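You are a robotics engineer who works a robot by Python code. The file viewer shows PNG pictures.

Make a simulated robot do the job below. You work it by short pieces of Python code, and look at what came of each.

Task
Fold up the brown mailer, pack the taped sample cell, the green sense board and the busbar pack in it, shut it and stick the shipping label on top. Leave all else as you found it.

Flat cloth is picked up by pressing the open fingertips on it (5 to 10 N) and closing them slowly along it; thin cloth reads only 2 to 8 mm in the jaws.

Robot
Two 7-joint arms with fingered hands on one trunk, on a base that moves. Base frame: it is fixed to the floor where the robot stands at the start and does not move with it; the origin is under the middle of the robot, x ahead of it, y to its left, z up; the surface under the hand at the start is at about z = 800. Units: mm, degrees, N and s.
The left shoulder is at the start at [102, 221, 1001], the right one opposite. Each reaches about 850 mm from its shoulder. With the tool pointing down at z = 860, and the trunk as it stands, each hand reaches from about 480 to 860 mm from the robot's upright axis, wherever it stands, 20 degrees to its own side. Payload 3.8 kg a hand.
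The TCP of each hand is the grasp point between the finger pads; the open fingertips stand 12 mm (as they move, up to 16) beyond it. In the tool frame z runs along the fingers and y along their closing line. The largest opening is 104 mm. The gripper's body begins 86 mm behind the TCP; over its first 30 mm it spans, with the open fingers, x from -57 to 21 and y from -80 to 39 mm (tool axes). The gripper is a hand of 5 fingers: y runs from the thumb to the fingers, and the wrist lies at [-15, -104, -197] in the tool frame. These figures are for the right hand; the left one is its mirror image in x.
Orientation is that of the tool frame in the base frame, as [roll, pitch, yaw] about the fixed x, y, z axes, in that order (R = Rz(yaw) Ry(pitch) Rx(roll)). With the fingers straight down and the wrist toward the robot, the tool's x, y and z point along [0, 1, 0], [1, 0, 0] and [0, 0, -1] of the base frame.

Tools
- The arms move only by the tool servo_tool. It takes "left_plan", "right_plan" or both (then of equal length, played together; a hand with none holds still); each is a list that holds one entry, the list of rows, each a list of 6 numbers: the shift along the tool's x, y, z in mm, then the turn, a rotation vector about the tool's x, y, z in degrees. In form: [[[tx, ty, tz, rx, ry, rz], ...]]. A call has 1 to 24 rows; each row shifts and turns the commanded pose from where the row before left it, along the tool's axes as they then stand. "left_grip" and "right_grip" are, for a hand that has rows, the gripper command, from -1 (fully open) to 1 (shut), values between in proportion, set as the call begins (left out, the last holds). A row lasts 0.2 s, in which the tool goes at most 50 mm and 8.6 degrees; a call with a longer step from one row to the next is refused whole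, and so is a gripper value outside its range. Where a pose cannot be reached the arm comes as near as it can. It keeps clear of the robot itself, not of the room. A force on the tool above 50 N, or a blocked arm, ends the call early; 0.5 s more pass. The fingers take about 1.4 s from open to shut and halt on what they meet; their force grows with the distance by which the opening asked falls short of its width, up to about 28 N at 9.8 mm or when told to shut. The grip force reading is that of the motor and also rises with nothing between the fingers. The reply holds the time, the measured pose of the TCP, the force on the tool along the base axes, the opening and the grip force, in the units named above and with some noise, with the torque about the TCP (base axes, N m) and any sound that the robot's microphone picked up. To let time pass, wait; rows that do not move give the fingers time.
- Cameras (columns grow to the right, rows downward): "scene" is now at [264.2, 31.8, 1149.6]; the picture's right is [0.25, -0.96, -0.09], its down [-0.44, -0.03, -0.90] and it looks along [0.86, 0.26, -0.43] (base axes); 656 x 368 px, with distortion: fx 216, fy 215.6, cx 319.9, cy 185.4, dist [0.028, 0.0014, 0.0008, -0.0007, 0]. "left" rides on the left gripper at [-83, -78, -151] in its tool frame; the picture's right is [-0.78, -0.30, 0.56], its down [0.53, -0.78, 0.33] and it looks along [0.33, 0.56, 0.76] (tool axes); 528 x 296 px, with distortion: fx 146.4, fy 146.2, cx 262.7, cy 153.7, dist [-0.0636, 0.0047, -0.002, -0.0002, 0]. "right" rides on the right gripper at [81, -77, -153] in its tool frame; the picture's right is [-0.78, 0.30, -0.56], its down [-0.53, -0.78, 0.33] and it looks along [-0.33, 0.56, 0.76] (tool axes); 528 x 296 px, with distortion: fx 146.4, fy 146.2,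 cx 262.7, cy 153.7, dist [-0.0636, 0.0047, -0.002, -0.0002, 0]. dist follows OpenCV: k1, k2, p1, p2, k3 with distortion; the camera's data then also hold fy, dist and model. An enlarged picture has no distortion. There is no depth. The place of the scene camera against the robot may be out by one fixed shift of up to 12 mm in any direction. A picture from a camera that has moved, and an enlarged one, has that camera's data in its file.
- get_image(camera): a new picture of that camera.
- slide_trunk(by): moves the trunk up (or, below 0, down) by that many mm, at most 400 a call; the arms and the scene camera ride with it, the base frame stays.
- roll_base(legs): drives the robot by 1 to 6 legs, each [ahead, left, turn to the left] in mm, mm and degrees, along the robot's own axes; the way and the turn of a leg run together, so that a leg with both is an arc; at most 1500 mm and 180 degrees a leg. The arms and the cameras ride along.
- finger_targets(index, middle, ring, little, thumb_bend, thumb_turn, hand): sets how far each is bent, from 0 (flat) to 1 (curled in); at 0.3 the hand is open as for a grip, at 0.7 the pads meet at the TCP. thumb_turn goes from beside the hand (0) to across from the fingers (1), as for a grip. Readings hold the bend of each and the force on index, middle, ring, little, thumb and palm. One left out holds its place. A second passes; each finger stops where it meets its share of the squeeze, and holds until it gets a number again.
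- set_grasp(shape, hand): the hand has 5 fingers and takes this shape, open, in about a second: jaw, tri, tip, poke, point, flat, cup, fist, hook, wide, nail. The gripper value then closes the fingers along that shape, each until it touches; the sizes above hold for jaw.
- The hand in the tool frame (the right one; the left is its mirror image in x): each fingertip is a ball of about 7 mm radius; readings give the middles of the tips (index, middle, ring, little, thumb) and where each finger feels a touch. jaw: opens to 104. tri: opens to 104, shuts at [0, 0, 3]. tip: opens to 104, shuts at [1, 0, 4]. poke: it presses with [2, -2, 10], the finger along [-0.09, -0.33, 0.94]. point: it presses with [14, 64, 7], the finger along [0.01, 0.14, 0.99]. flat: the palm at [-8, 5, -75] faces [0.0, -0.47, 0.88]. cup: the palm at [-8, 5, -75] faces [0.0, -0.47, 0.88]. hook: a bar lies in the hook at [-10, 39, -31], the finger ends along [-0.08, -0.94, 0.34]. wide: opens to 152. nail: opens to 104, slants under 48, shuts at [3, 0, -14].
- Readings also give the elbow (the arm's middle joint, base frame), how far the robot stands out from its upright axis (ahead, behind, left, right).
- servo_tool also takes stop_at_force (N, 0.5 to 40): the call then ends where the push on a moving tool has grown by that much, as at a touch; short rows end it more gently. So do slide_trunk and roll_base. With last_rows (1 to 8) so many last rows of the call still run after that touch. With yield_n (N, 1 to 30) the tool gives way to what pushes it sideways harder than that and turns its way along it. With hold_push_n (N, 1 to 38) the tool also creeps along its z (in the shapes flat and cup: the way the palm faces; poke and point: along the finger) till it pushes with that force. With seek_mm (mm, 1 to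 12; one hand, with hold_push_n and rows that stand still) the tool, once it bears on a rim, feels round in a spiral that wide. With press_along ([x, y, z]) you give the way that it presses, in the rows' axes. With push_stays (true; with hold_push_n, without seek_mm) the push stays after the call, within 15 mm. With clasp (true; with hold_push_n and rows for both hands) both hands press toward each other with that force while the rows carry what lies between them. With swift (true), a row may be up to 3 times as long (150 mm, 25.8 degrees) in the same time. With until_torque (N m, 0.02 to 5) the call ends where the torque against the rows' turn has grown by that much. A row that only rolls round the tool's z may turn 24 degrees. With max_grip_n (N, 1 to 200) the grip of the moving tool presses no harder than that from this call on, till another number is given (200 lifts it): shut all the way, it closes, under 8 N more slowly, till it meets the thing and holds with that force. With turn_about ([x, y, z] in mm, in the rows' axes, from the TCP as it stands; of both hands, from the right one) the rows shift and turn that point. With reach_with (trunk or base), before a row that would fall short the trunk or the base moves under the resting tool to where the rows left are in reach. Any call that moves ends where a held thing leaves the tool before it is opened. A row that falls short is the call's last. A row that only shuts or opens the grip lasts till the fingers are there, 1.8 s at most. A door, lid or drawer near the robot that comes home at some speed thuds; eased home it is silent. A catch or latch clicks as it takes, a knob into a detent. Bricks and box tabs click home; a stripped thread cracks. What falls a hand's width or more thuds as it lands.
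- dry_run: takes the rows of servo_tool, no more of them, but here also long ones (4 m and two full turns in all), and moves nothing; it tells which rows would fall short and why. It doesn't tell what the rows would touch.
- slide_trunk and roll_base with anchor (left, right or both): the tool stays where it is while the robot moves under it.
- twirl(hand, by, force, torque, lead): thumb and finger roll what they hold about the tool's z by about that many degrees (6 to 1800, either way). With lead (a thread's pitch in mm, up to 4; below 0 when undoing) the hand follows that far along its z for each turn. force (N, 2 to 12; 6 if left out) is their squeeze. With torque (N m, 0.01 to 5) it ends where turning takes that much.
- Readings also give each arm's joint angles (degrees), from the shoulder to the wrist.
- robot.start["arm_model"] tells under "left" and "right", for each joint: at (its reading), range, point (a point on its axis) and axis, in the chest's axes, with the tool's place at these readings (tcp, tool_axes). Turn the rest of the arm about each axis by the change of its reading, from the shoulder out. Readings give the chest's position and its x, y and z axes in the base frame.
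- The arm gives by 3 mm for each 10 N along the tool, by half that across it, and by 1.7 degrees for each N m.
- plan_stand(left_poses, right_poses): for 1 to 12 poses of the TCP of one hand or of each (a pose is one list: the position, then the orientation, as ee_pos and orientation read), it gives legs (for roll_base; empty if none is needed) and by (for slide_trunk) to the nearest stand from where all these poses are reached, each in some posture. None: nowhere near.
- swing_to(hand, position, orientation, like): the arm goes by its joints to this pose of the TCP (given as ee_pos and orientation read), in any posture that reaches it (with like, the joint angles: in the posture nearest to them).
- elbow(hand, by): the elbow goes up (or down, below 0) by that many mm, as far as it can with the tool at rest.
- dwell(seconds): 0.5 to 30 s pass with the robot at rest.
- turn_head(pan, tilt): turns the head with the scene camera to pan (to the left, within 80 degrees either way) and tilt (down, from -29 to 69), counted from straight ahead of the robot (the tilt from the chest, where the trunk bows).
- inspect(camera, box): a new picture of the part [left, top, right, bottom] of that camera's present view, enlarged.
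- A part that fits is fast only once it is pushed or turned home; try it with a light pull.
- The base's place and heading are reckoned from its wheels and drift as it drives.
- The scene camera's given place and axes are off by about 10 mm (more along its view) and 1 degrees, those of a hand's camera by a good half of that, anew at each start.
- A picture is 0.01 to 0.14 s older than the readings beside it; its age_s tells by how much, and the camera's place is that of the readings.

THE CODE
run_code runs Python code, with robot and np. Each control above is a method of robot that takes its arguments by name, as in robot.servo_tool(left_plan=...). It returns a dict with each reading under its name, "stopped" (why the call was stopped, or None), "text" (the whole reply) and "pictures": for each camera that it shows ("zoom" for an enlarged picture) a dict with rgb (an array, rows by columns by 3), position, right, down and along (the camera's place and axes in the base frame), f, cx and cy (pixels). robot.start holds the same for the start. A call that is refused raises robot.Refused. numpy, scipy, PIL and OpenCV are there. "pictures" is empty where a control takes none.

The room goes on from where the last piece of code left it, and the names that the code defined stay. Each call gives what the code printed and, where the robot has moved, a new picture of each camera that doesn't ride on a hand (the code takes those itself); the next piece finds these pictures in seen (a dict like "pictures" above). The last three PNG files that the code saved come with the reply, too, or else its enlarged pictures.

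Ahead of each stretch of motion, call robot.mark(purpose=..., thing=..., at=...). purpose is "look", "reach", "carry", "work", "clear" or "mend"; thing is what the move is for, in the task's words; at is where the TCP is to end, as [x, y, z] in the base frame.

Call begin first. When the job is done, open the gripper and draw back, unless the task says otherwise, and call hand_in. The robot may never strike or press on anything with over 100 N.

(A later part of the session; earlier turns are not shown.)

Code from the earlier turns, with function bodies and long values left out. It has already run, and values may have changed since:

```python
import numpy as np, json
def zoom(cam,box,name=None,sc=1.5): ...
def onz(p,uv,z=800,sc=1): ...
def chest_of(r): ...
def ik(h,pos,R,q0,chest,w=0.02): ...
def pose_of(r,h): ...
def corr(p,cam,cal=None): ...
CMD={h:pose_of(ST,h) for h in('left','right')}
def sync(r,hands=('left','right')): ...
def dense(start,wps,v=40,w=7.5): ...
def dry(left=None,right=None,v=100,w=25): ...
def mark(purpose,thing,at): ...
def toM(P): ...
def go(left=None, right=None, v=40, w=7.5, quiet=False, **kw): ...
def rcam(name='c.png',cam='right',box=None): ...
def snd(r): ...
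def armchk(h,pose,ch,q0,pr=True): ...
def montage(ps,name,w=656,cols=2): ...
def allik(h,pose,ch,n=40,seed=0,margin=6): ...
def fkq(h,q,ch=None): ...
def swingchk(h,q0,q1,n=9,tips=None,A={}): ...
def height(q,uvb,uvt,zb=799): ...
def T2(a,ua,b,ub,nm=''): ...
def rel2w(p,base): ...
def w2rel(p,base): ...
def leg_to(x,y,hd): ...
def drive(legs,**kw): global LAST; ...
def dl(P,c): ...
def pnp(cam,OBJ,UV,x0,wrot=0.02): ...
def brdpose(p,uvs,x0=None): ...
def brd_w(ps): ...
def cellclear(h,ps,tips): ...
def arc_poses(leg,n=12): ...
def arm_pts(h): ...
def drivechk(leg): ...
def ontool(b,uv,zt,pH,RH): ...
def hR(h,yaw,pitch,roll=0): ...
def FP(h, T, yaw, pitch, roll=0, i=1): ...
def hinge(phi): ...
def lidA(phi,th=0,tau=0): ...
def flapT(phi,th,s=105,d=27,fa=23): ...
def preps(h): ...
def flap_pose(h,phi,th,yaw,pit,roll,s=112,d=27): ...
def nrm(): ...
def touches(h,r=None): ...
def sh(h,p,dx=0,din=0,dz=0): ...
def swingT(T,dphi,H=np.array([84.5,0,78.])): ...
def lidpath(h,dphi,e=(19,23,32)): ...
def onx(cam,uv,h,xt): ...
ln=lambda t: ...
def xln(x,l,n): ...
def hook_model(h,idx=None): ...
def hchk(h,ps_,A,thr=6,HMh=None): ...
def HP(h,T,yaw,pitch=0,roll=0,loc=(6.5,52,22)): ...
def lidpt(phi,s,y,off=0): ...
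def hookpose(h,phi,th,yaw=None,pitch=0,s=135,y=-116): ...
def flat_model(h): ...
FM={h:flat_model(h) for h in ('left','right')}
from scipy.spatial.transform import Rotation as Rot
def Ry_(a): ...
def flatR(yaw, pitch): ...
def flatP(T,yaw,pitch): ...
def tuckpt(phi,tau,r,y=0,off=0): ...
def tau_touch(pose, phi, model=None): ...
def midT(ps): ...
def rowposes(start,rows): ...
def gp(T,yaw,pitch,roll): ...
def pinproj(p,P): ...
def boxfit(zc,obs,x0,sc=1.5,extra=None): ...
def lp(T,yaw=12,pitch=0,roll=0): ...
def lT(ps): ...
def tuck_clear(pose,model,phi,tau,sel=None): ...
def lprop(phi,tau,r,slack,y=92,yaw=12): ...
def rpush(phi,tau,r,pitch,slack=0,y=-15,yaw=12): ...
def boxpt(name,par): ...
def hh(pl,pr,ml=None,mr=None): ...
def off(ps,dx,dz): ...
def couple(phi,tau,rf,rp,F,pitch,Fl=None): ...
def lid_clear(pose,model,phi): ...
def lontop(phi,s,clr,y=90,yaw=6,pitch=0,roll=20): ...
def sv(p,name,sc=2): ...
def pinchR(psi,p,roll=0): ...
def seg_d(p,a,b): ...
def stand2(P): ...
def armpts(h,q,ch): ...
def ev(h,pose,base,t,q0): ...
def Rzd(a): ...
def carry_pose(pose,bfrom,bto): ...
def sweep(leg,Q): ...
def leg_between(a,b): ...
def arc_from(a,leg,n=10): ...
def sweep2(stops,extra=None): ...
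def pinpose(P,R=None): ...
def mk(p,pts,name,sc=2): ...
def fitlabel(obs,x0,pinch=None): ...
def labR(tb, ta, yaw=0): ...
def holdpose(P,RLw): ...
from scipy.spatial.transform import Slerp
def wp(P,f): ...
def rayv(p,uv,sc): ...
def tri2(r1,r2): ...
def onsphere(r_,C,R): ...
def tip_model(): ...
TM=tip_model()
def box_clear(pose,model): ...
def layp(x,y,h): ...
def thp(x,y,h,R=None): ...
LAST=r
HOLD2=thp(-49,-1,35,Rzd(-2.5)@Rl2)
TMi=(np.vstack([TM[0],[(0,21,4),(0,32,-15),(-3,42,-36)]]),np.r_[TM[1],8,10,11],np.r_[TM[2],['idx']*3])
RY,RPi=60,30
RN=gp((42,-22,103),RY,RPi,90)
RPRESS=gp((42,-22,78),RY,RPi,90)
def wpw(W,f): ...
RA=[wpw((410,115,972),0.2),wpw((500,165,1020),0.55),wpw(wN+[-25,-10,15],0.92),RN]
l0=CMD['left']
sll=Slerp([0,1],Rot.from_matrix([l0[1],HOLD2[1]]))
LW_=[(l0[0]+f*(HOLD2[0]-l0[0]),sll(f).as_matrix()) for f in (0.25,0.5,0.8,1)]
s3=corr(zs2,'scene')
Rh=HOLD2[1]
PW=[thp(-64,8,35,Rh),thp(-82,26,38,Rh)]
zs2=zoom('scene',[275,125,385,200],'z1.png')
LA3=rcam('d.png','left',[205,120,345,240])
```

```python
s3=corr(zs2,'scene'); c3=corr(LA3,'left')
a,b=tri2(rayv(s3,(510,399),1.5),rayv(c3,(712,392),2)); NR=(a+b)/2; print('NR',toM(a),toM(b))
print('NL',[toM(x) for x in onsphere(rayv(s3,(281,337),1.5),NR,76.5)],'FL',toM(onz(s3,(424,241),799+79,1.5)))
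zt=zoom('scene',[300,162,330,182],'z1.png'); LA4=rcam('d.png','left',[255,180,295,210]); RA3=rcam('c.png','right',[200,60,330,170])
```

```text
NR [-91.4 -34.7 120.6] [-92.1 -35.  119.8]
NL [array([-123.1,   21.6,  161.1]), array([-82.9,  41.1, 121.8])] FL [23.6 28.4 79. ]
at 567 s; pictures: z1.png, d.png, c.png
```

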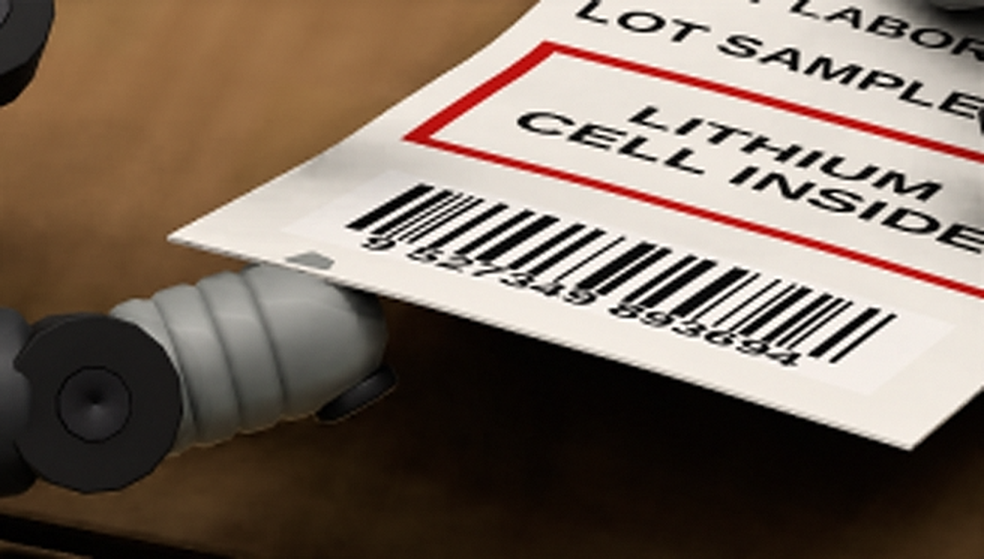

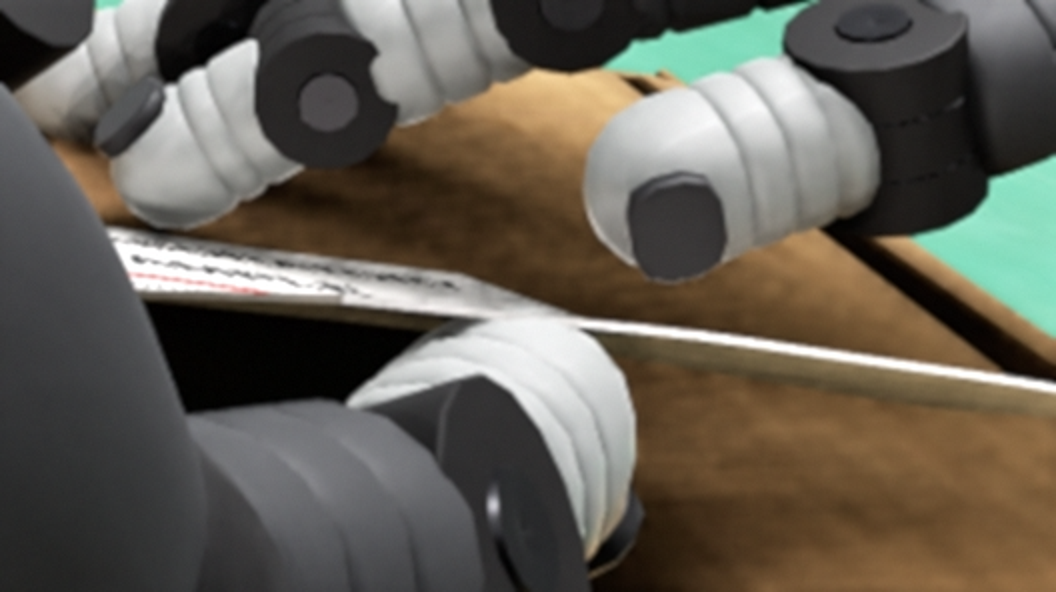

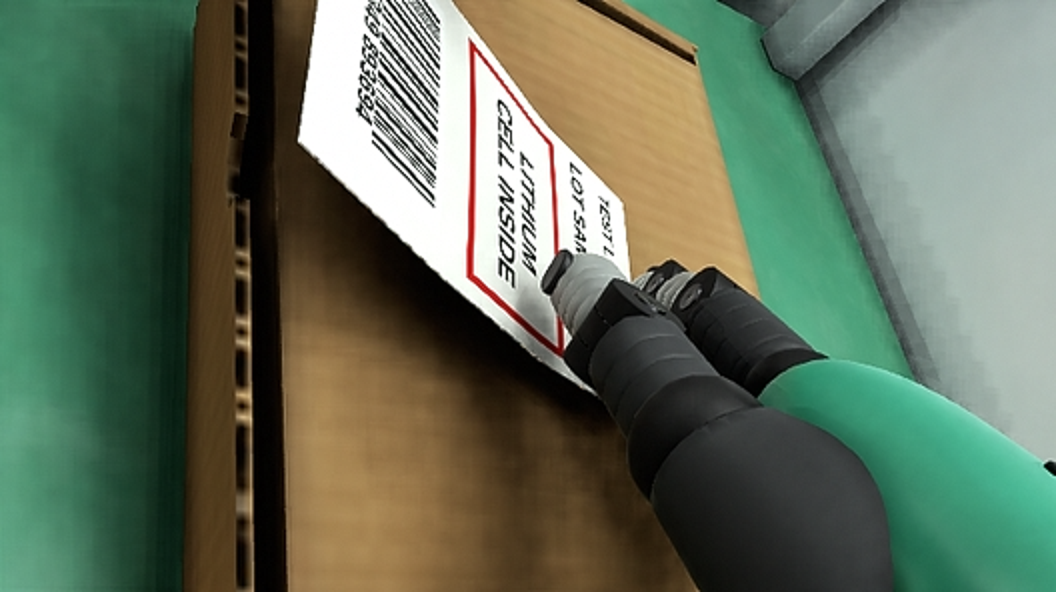

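```python
Rh=Rzd(4)@HOLD2[1]
RUP=gp((36,-20,104),RY,RPi+2,90)
mark('mend','shipping label',thp(-45,3,35,Rh)[0])
print(box_clear(thp(-45,3,35,Rh),TM),hh(thp(-45,3,35,Rh),RUP,TMi))
r=go(left=[CMD['left'],thp(-64,14,38,Rzd(2)@HOLD2[1]),thp(-45,3,35,Rh)],right=[gp((39,-21,100),RY,RPi+1,90),RUP,RUP],v=8,w=4,retry=True)
print(midT(pose_of(LAST,'right')),touches('left'),LAST['left_finger forces'],LAST['right_finger forces'],snd(LAST))
zs2=zoom('scene',[275,125,385,200],'z1.png'); LA3=rcam('d.png','left',[205,120,345,240]); RA3=rcam('c.png','right',[200,60,330,170])
```

```text
({'palm': 9, 'thumb': 17, 'wrist': 10, 'thumb_open': 18, 'lit': 16, 'cam': 122, 'ring': 24}, 'table', 53) (28, 'thumb', 'thumb')
t 569.3 stopped: None
left pos [713.4, 395.8, 925.1] ori [111.5, 49.6, 32.7] F [0.8, 0.4, 0.3] T [0.03, 0.02, 0.01] w 31.6 g 0.0 ff [0.0, 0.0, 0.0, 0.0, 1.0, 0.0]
right pos [703.6, 283.6, 889.4] ori [-176.3, -0.1, 143.3] F [-0.1, -0.5, 0.1] T [0.01, 0.01, 0.01] w 39.5 g 0.1 ff [0.1, 0.1, 0.1, 0.0, 0.0, 0.0]
  > stops so far: 1
  lag left [ 0.4 -0.4 -0.5] 0.1 q [84.2, 65.5, -116.8, 98.0, 80.2, 47.7, 47.7] elb [395.8, 749.8, 1105.5] tip [  0.1   9.3 154.1] [-0.3, 20.9, 4.0] touch [None, None, None, None, [-2.5, -18.8, 4.9]]
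  lag right [-0.2  2.4 -1.9] 0.5 q [84.9, 16.3, -80.5, 73.0, 81.3, -58.9, -8.8] elb [409.0, -13.4, 1090.8] tip [ -2.6 -50.5  83.6] [12.4, 97.5, -27.4] touch None
[ 36.1 -18.2 102.7] [None, None, None, None, [-43.8, -0.0, 115.5]] [0.0, 0.0, 0.0, 0.0, 1.0, 0.0] [0.1, 0.1, 0.1, 0.0, 0.0, 0.0] []
at 569 s; pictures: scene, z1.png, d.png, c.png
```

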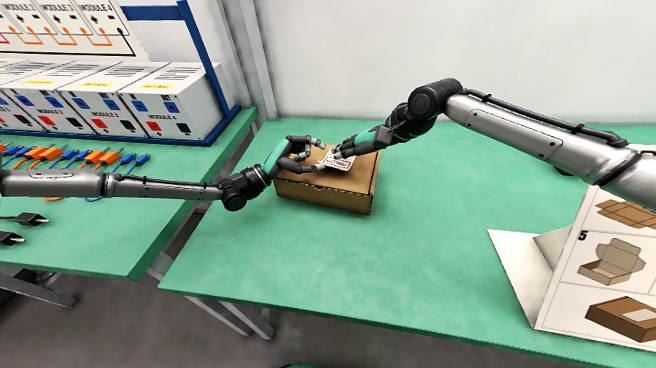

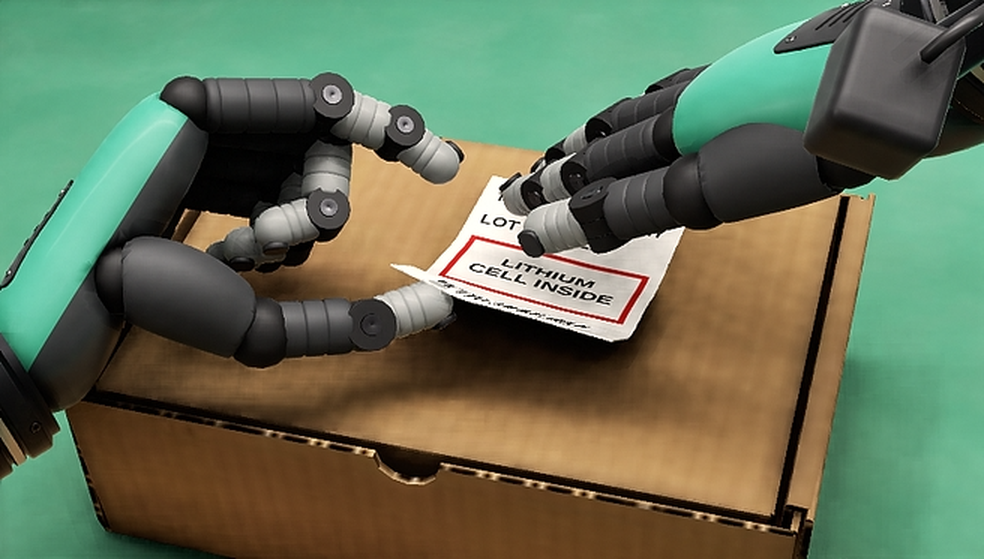

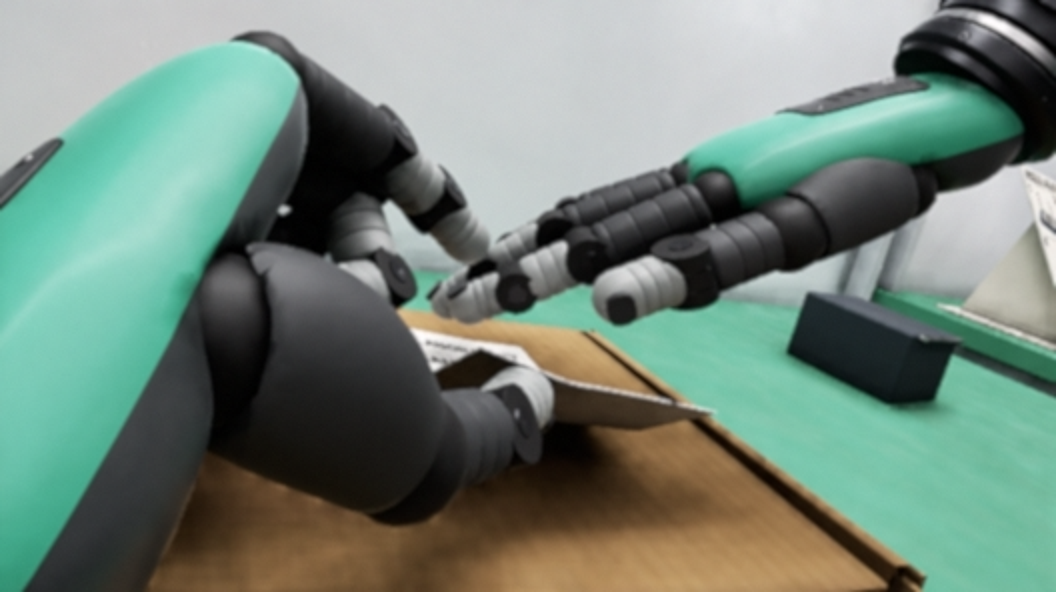

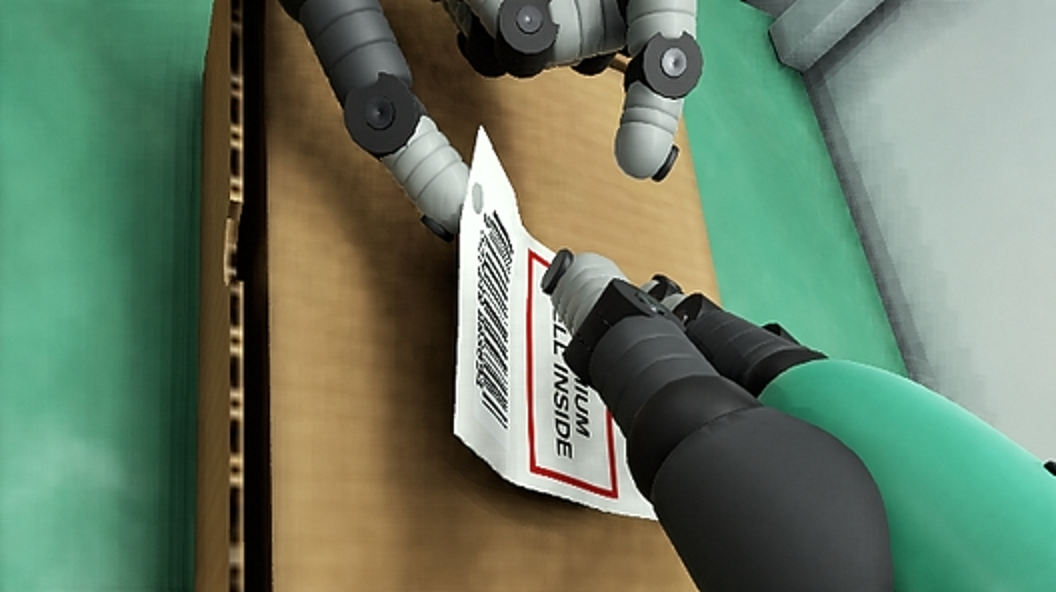

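```python
s3=corr(zs2,'scene'); print('FL',toM(onz(s3,(492,176),799+79,1.5)),'right edge',toM(onz(s3,(684,229),799+79,1.5)),toM(onz(s3,(630,338),799+82,1.5)))
sync(LAST,('right',))
mark('work','shipping label',gp((36,-22,68),RY,RPi+2,90)[0])
r=go(right=[gp((36,-23,69),RY,RPi+2,90)],v=5,w=4,retry=True)
print(midT(pose_of(LAST,'right')),touches('right'),touches('left'))
zs1=zoom('scene',[275,125,385,200],'a.png')
mark('clear','shipping label',thp(-45,3,42,Rh)[0])
r=go(left=[thp(-44,3,42,Rh)],v=1.5,w=4,left_grip=-1,retry=True)
print(touches('left'),LAST['left_finger forces'],LAST['left_width'],LAST['right_finger forces'],snd(LAST))
zs2=zoom('scene',[275,125,385,200],'z1.png'); RA3=rcam('c.png','right',[200,60,330,170])
```

```text
FL [62.1 12.2 79. ] right edge [ 46.8 -64.4  79. ] [-18.9 -57.8  82. ]
t 571.2 stopped: None
right pos [704.4, 279.8, 862.4] ori [-178.4, 0.5, 143.8] F [-3.3, -3.1, 11.5] T [0.95, -0.88, 0.03] w 39.8 g 5.4 ff [0.1, 7.9, 2.6, 0.0, 0.8, 0.0]
  > stops so far: 1
  lag right [0.9 1.6 6.1] 2.5 q [81.4, 17.3, -80.6, 72.8, 79.8, -54.6, -11.3] elb [401.1, -19.2, 1073.1] tip [ -1.7 -53.8  58.7] [11.9, 100.0, -29.6] touch [None, [-10.2, 109.4, -20.8], [-32.2, 99.0, -19.9], None, [47.2, 59.5, -40.3]]
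  other left [0.3, -0.8, -1.4] [ -1.1   9.8 154.5]
[ 36.2 -21.7  79.7] [None, [37.6, -17.6, 81.2], [51.5, -37.6, 80.8], None, [-36.9, -31.6, 101.6]] [None, None, None, None, [-47.0, -2.3, 112.9]]
t 572.2 stopped: stopped in row 3 (right hand): the held thing left the tool; the commanded pose is now the measured one
left pos [715.7, 397.7, 928.8] ori [111.0, 49.1, 32.5] F [-0.7, 0.4, -0.3] T [0.02, -0.02, 0.03] w 103.7 g 0.0 ff [0.0, 0.1, 0.1, 0.0, 0.0, 0.1]
  > stops so far: 1
  lag left [0. 0. 0.] 0.0 q [84.2, 65.5, -116.4, 98.1, 80.6, 47.6, 47.0] elb [394.1, 750.8, 1104.7] tip [  1.8  11.5 158.1] [-0.5, 58.0, 2.1] touch None
  other right [-0.2, 1.5, 2.0] [ -2.2 -53.2  61.5]
t 573.6 stopped: None
left pos [715.3, 394.8, 930.8] ori [111.5, 49.7, 32.9] F [0.4, 0.4, -0.2] T [0.01, -0.01, -0.01] w 100.3 g 0.1 ff [0.0, 0.0, 0.1, 0.0, 0.0, 0.1]
  > stops so far: 1
  lag left [ 1.3 -1.3 -1.8] 0.2 q [84.5, 66.1, -116.1, 99.2, 80.9, 46.5, 46.9] elb [393.9, 752.6, 1104.2] tip [  2.1   8.7 159.8] [-0.5, 58.0, 2.1] touch None
  other right [0.1, 0.7, 3.2] [ -2.4 -53.1  61.5]
[] [0.0, 0.0, 0.1, 0.0, 0.0, 0.1] 100.3 [0.0, 3.2, 0.4, 0.0, 0.1, 0.0] []
at 574 s; pictures: scene, a.png, z1.png, c.png
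```

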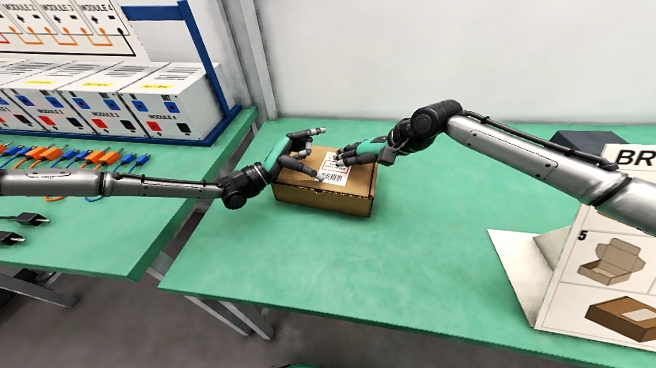

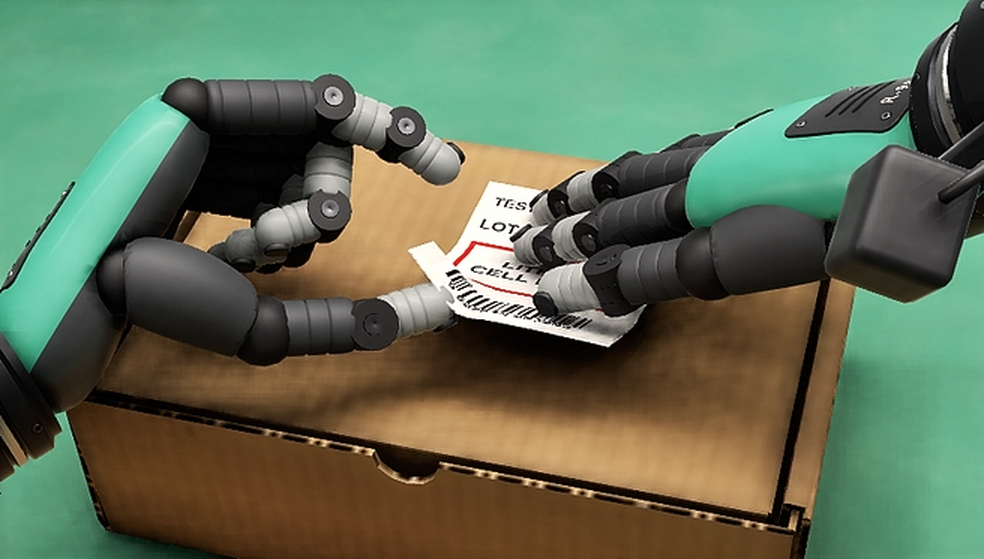

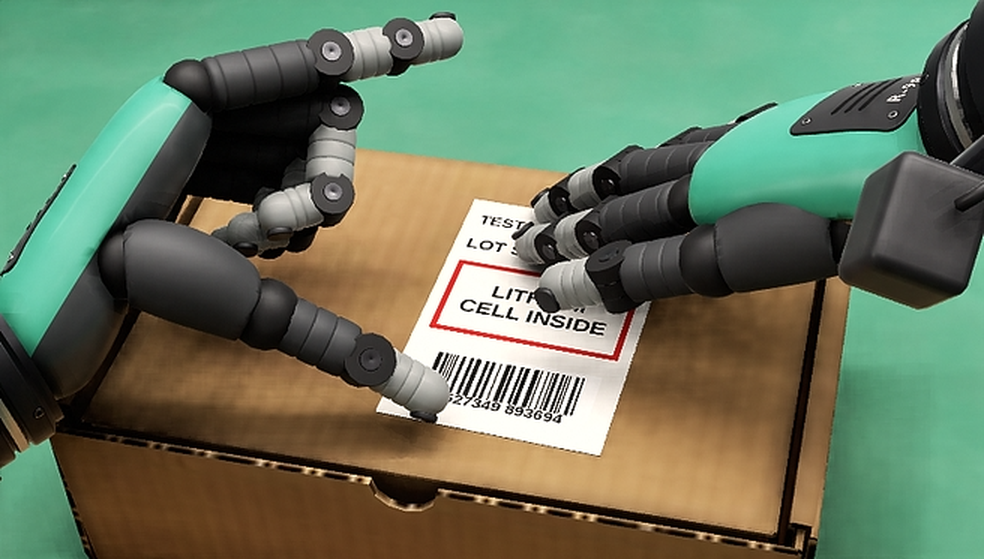

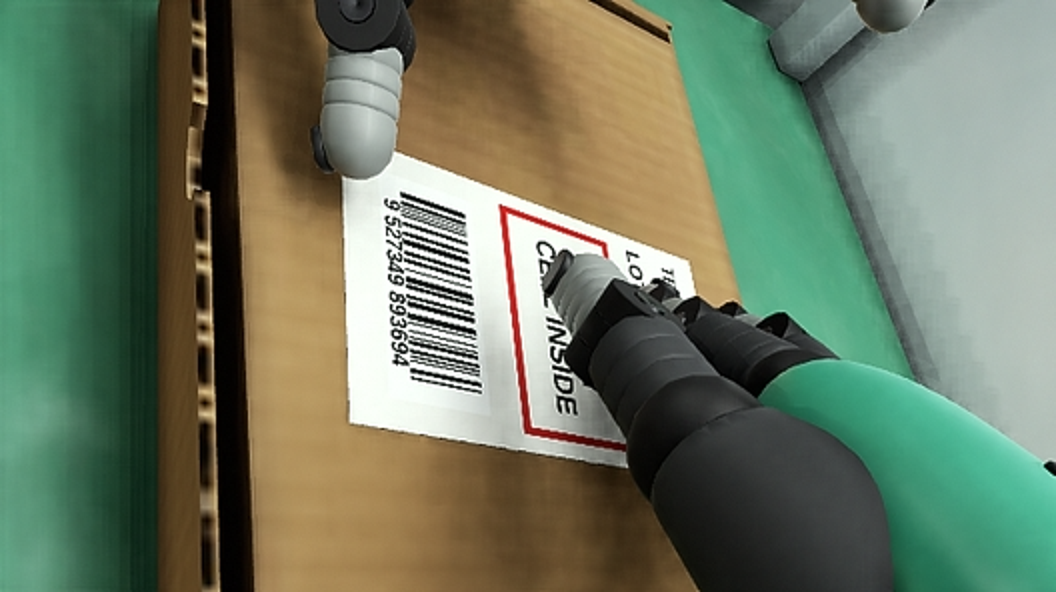

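```python
s3=corr(zs2,'scene'); r3=corr(RA3,'right')
for nm,uv in [('FL',(474,199)),('NL',(377,411)),('NR',(602,456)),('lidFR',(778,535)),('lidFL',(86,419))]: print(nm,toM(onz(s3,uv,799+78,1.5)))
print('right cam NR',toM(onz(r3,(350,423),799+78,2)),'FL',toM(onz(r3,(691,261),799+78,2)))
sync(LAST)
l0=CMD['left']
LCL=[(l0[0]+np.array([-10,25,45]),l0[1]),(l0[0]+np.array([-70,130,120]),Rzd(15)@l0[1])]
print(dry(left=LCL,v=50,w=10)['text'][:30])
mark('clear','shipping label',LCL[-1][0])
r=go(left=LCL,v=30,w=6,retry=True)
print(midT(pose_of(LAST,'right')),touches('right'),LAST['right_contact_force'])
zs2=zoom('scene',[265,130,385,220],'z1.png')
```

```text
FL [48.  15.8 78. ]
NL [-69.4  16.7  78. ]
NR [-71.4 -59.5  78. ]
lidFR [ -90.8 -117.9   78. ]
lidFL [-96.4 110.2  78. ]
right cam NR [-70.  -60.3  78. ] FL [52.2 17.6 78. ]
every row is in reach
left fingertips at the last pose, as now bent (base frame): [[690.0, 540.0, 1086.0], [623.0, 568.0, 1054.0], [623.0, 582.0, 1042.0], [624.0, 592.0, 1033.0], [601.0, 508.0, 1016.0]]
every row is in reach
left fin
t 575.6 stopped: None
left pos [644.4, 524.5, 1052.6] ori [112.1, 50.1, 48.4] F [-0.7, 0.6, 0.0] T [0.0, 0.01, 0.0] w 100.3 g 0.1 ff [0.1, 0.0, 0.1, 0.0, 0.0, 0.0]
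  > stops so far: 1
  lag left [-0.9 -0.3  1.8] 0.6 q [93.4, 107.5, -110.2, 129.6, 82.8, 29.4, 43.4] elb [205.1, 814.4, 1142.3] tip [-83.6 137.6 281.3] [-0.5, 58.0, 2.1] touch None
  other right [-0.8, -0.2, 3.4] [ -2.3 -53.3  61.5]
[ 35.1 -21.   83.1] [None, [35.6, -17.8, 82.7], [48.9, -38.6, 81.5], None, None] [-0.8, -0.2, 3.4]
at 576 s; pictures: scene, z1.png
```

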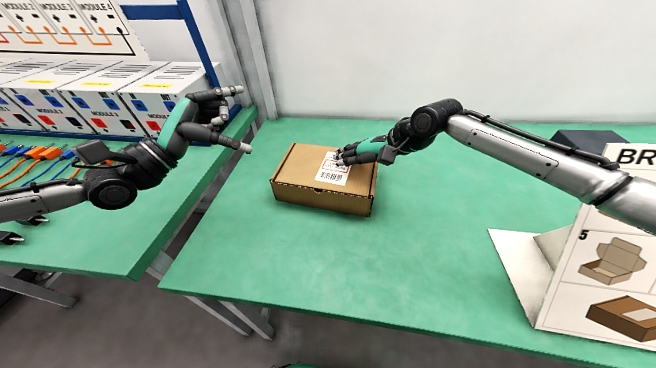

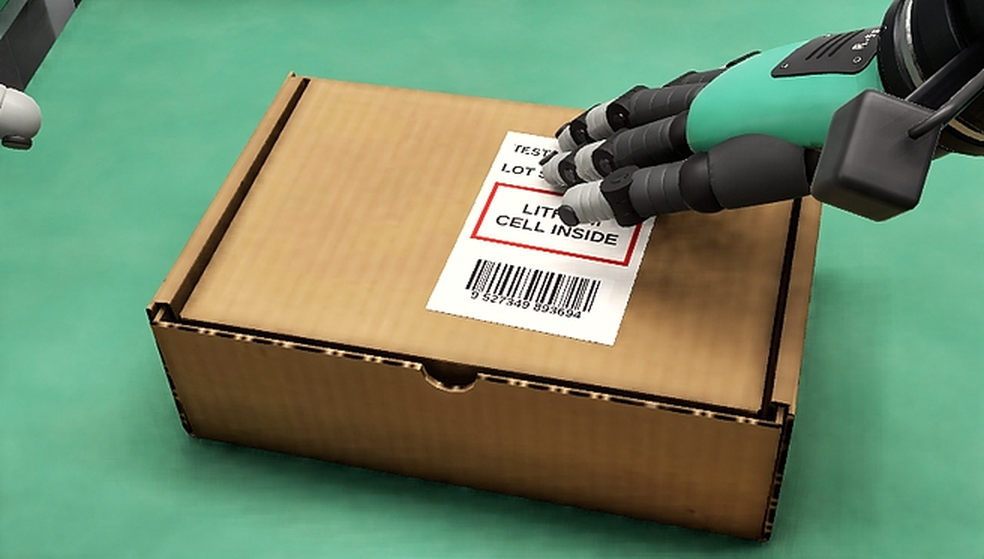

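```python
RUB=[gp(T,RY,RPi,90) for T in [(36,-16,73),(38,3,73),(-60,3,72),(-61,-49,72),(-48,-34,72),(28,-33,73)]]
print(dry(right=RUB,v=50,w=10)['text'][:30],len(dense(CMD['right'],RUB[:3],12,5)),len(dense(RUB[2],RUB[3:],12,5)))
mark('work','shipping label',RUB[-1][0])
r=go(right=RUB[:4],v=12,w=5,retry=True)
print(midT(pose_of(LAST,'right')),touches('right'),snd(LAST))
zs1=zoom('scene',[265,130,385,220],'a.png')
s3=corr(zs1,'scene')
```

```text
every row is in reach
right fingertips at the last pose, as now bent (base frame): [[745.0, 355.0, 876.0], [769.0, 350.0, 872.0], [780.0, 328.0, 874.0], [785.0, 297.0, 888.0], [699.0, 340.0, 899.0]]
every row is in reach
right fi 12 14
t 579.5 stopped: None
right pos [605.7, 266.5, 859.1] ori [-178.8, 0.4, 144.0] F [-0.2, 2.1, 7.2] T [0.5, -0.46, 0.14] w 40.1 g 3.8 ff [1.0, 3.6, 2.1, 0.0, 0.1, 0.0]
  > stops so far: 1
  lag right [1.2 3.1 3.5] 0.9 q [79.5, 33.1, -84.1, 102.2, 70.3, -53.4, 6.0] elb [363.1, -90.4, 1072.6] tip [-98.6 -77.7  55.8] [10.4, 96.9, -25.6] touch [[10.1, 98.5, -20.4], [-8.8, 111.0, -21.0], [-32.4, 100.2, -21.3], None, None]
  other left [-0.1, 0.0, 0.2] [-84.7 137.7 282.9]
[-60.8 -45.6  77.1] [[-82.5, -40.9, 78.4], [-59.8, -39.4, 78.8], [-44.7, -60.5, 79.5], None, None] []
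at 579 s; pictures: scene, a.png
```

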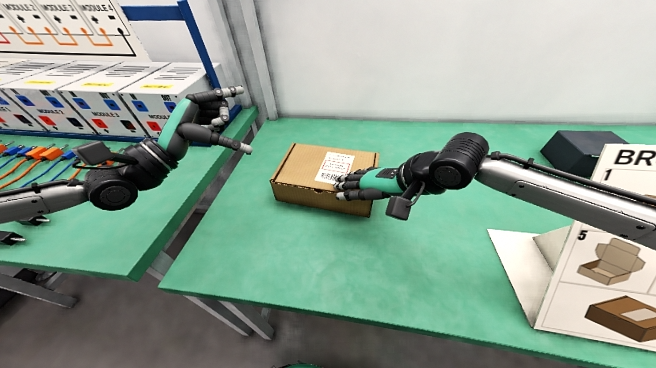

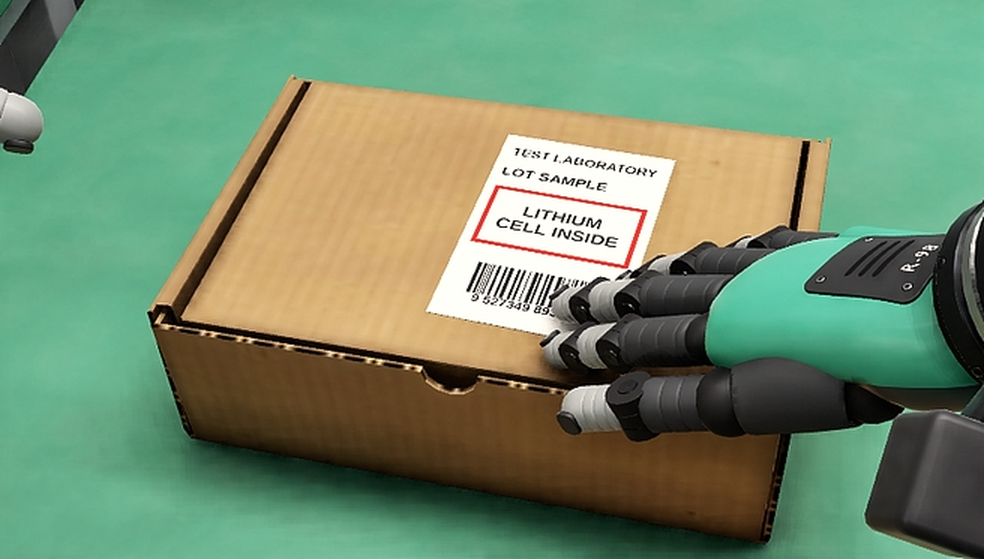

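```python
RUB2=[gp(T,RY,RPi,90) for T in [(-48,-36,70),(28,-35,72)]]
r=go(right=RUB2,v=12,w=5,retry=True)
print(midT(pose_of(LAST,'right')),touches('right'),snd(LAST))
RCL=[gp((24,-38,110),RY,RPi,90),gp((-70,-130,230),48,18,90)]
print(dry(right=RCL,v=50,w=10)['text'][:30])
q=np.array(LAST['right_joint angles']); ch=chest_of(LAST)
for ps in dense(CMD['right'],RCL,60,14):
    q,e,a=ik('right',ps[0],ps[1],q,ch); pts,rad,p,R=armpts('right',q,ch); P,Rr,N=FM['right']
    print(midT(ps).round(),np.round(q),round(e),'wr',np.round(pts[16]),'stand',round((stand2(pts)-rad).min()),round((stand2(p+P@R.T)-Rr).min()))
```

```text
t 581.8 stopped: None
right pos [695.9, 269.9, 861.3] ori [-179.4, 0.4, 144.2] F [-3.7, 0.4, 10.3] T [0.76, -0.8, 0.35] w 38.8 g 5.2 ff [1.5, 5.8, 2.6, 0.0, 0.0, 0.0]
  > stops so far: 1
  lag right [1.4 2.4 5.7] 1.5 q [80.0, 20.6, -80.0, 76.9, 79.3, -53.5, -11.3] elb [397.8, -32.5, 1067.1] tip [ -9.5 -64.4  58.6] [12.3, 96.4, -25.9] touch [[11.3, 97.6, -21.0], [-7.9, 110.9, -21.6], [-30.9, 100.2, -21.0], None, None]
  other left [0.5, -0.7, -0.1] [-85.4 137.2 282.8]
[ 28.1 -32.3  80.4] [[4.9, -27.9, 82.2], [28.2, -25.8, 82.8], [42.9, -46.4, 82.5], None, None] []
every row is in reach
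right fingertips at the last pose, as now bent (base frame): [[638.0, 275.0, 1033.0], [662.0, 269.0, 1036.0], [669.0, 245.0, 1034.0], [665.0, 209.0, 1041.0], [588.0, 268.0, 1048.0]]
every row is in reach
right fi
[ 24. -38. 110.] [ 83.  22. -79.  79.  81. -58.  -9.] 0 wr [ 645.  178. 1094.] stand 63 127
[ -7. -68. 150.] [ 83.  33. -77.  97.  76. -57.   3.] 0 wr [ 591.  151. 1120.] stand 77 103
[-38. -99. 190.] [ 83.  43. -74. 111.  73. -57.  12.] 0 wr [ 537.  125. 1144.] stand 92 107
[ -70. -130.  230.] [ 83.  53. -71. 124.  71. -56.  21.] 0 wr [ 484.  102. 1168.] stand 120 123
at 582 s; pictures: scene
```

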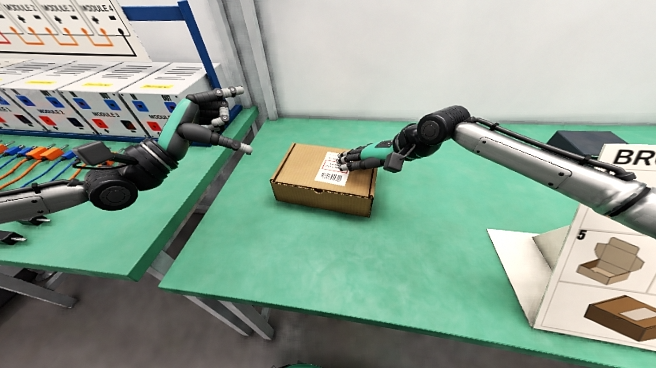

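```python
mark('clear','shipping label',RCL[-1][0])
r=go(right=RCL,v=30,w=6,retry=True)
print(snd(LAST),LAST['left_width'],LAST['right_bend'])
zs1=zoom('scene',[262,135,388,225],'a.png'); RA3=rcam('c.png','right'); LA3=rcam('d.png','left',[200,150,400,296])
```

```text
t 584.0 stopped: None
right pos [578.7, 205.6, 991.0] ori [170.8, 0.2, 131.7] F [0.9, 0.4, 0.5] T [0.01, 0.03, -0.02] w 38.3 g 0.2 ff [0.1, 0.1, 0.0, 0.1, 0.0, 0.0]
  > stops so far: 1
  lag right [ 2.7  1.5 -0.9] 0.8 q [84.7, 52.8, -73.0, 123.4, 71.2, -56.1, 21.4] elb [299.8, -158.3, 1114.7] tip [-108.  -147.7  198.5] [11.4, 96.4, -25.4] touch None
  other left [-0.1, 0.3, -1.4] [-84.4 137.7 281.3]
[] 100.3 [0.01, 0.0, 0.01, 0.01, 0.32, 0.0]
at 584 s; pictures: scene, a.png, c.png, d.png
```

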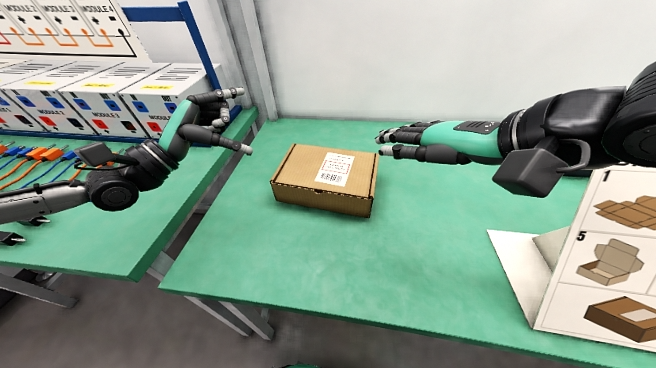

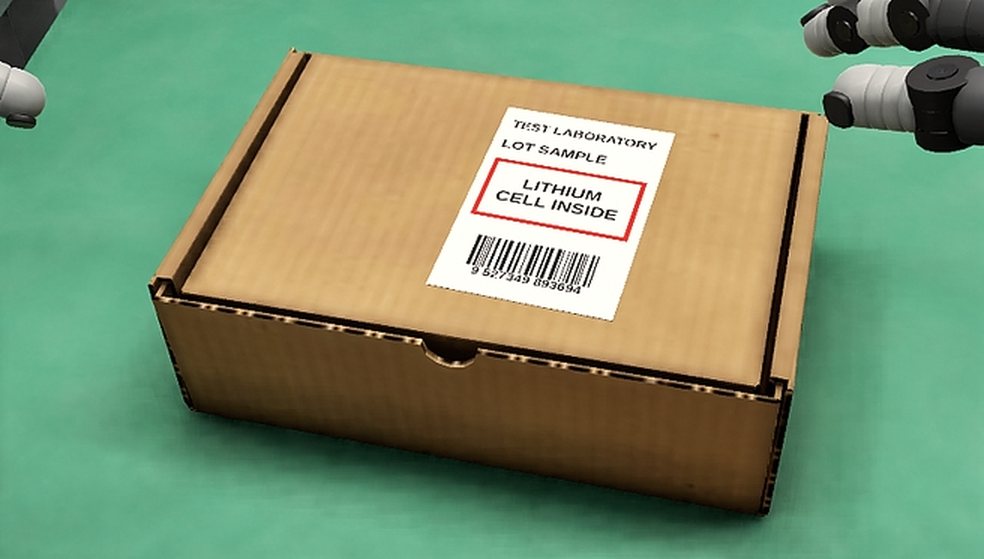

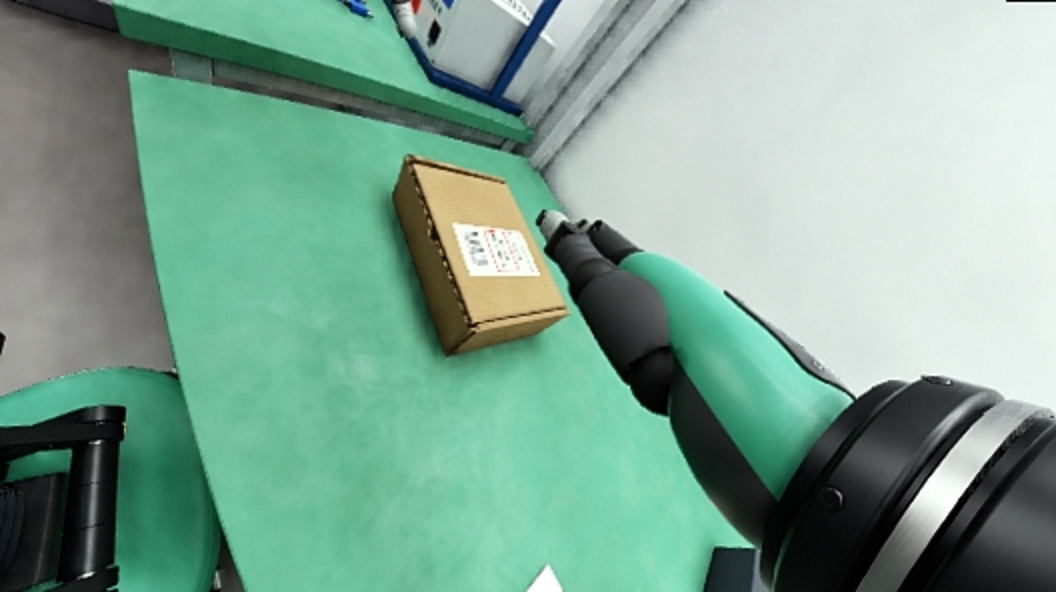

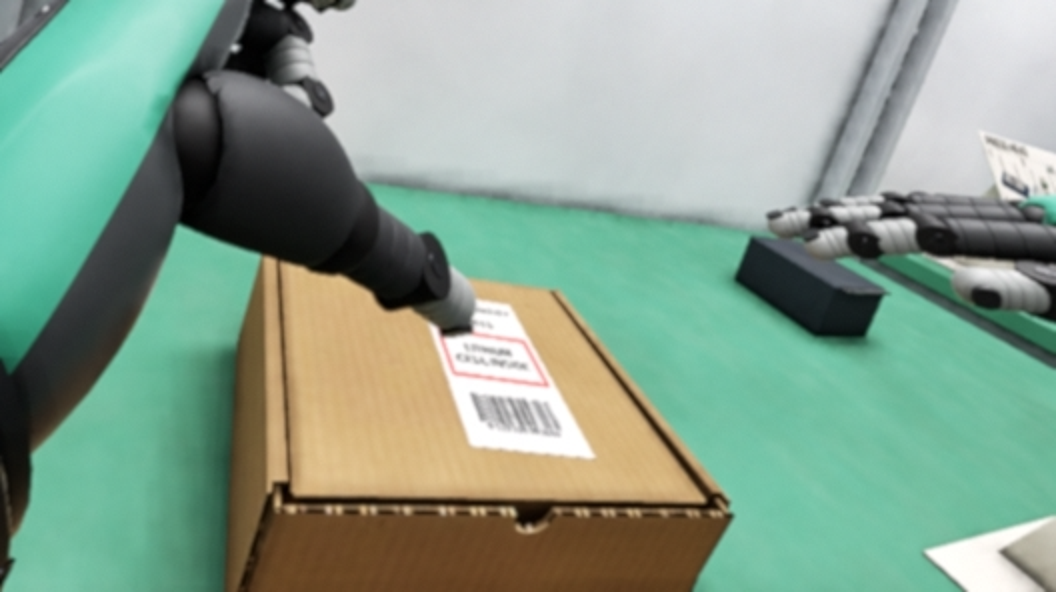

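```python
r=robot.dwell(seconds=3); LAST=r
zs2=zoom('scene',[262,135,388,225],'z1.png')
d_=np.abs(np.array(zs1['rgb'],float)-np.array(zs2['rgb'],float)).mean(); print('picture change',d_,snd(r))
c3=corr(LA3,'left'); print('dispenser foot',onz(c3,(736,277),799,2),onz(c3,(820,333),799,2))
s3=corr(zs2,'scene')
for nm,uv in [('label FL',(509,107)),('label FR',(675,132)),('label NR',(613,321)),('label NL',(426,285)),('lid FL',(182,291)),('lid FR',(759,384)),('lid BR',(802,114)),('lid BL',(312,55))]: print(nm,toM(onz(s3,uv,799+77,1.5)))
```

```text
picture change 2.721725898559254 []
dispenser foot [ 972.7 -250.5  799. ] [ 865.4 -261.8  799. ]
label FL [49.6 15.6 77. ]
label FR [ 48.9 -60.8  77. ]
label NR [-70.3 -58.9  77. ]
label NL [-69.1  17.2  77. ]
lid FL [-96.1 111.8  77. ]
lid FR [ -88.4 -117.2   77. ]
lid BR [  74.3 -113.    77. ]
lid BL [ 67.5 119.2  77. ]
at 587 s; pictures: scene, z1.png
```

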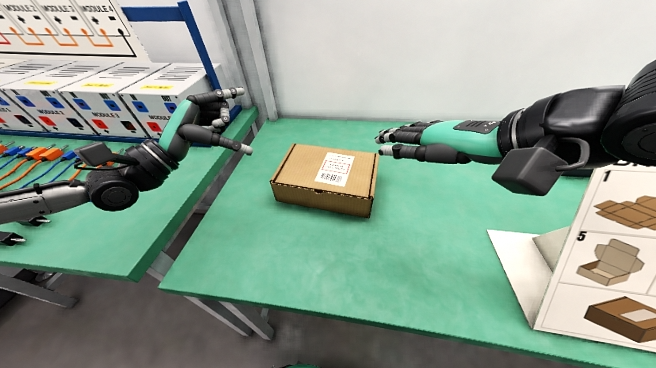

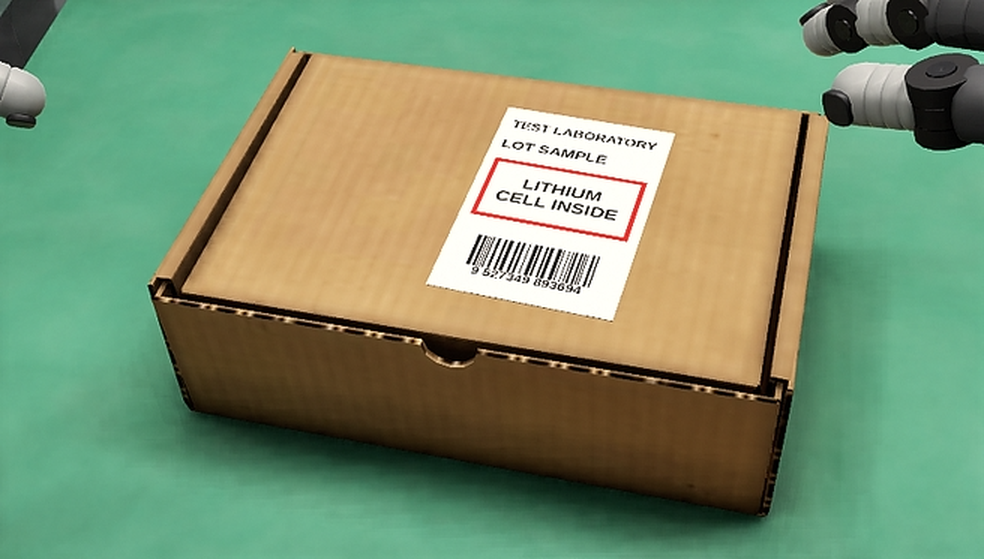

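Request:
hand_in()

```text
Handed in.
```

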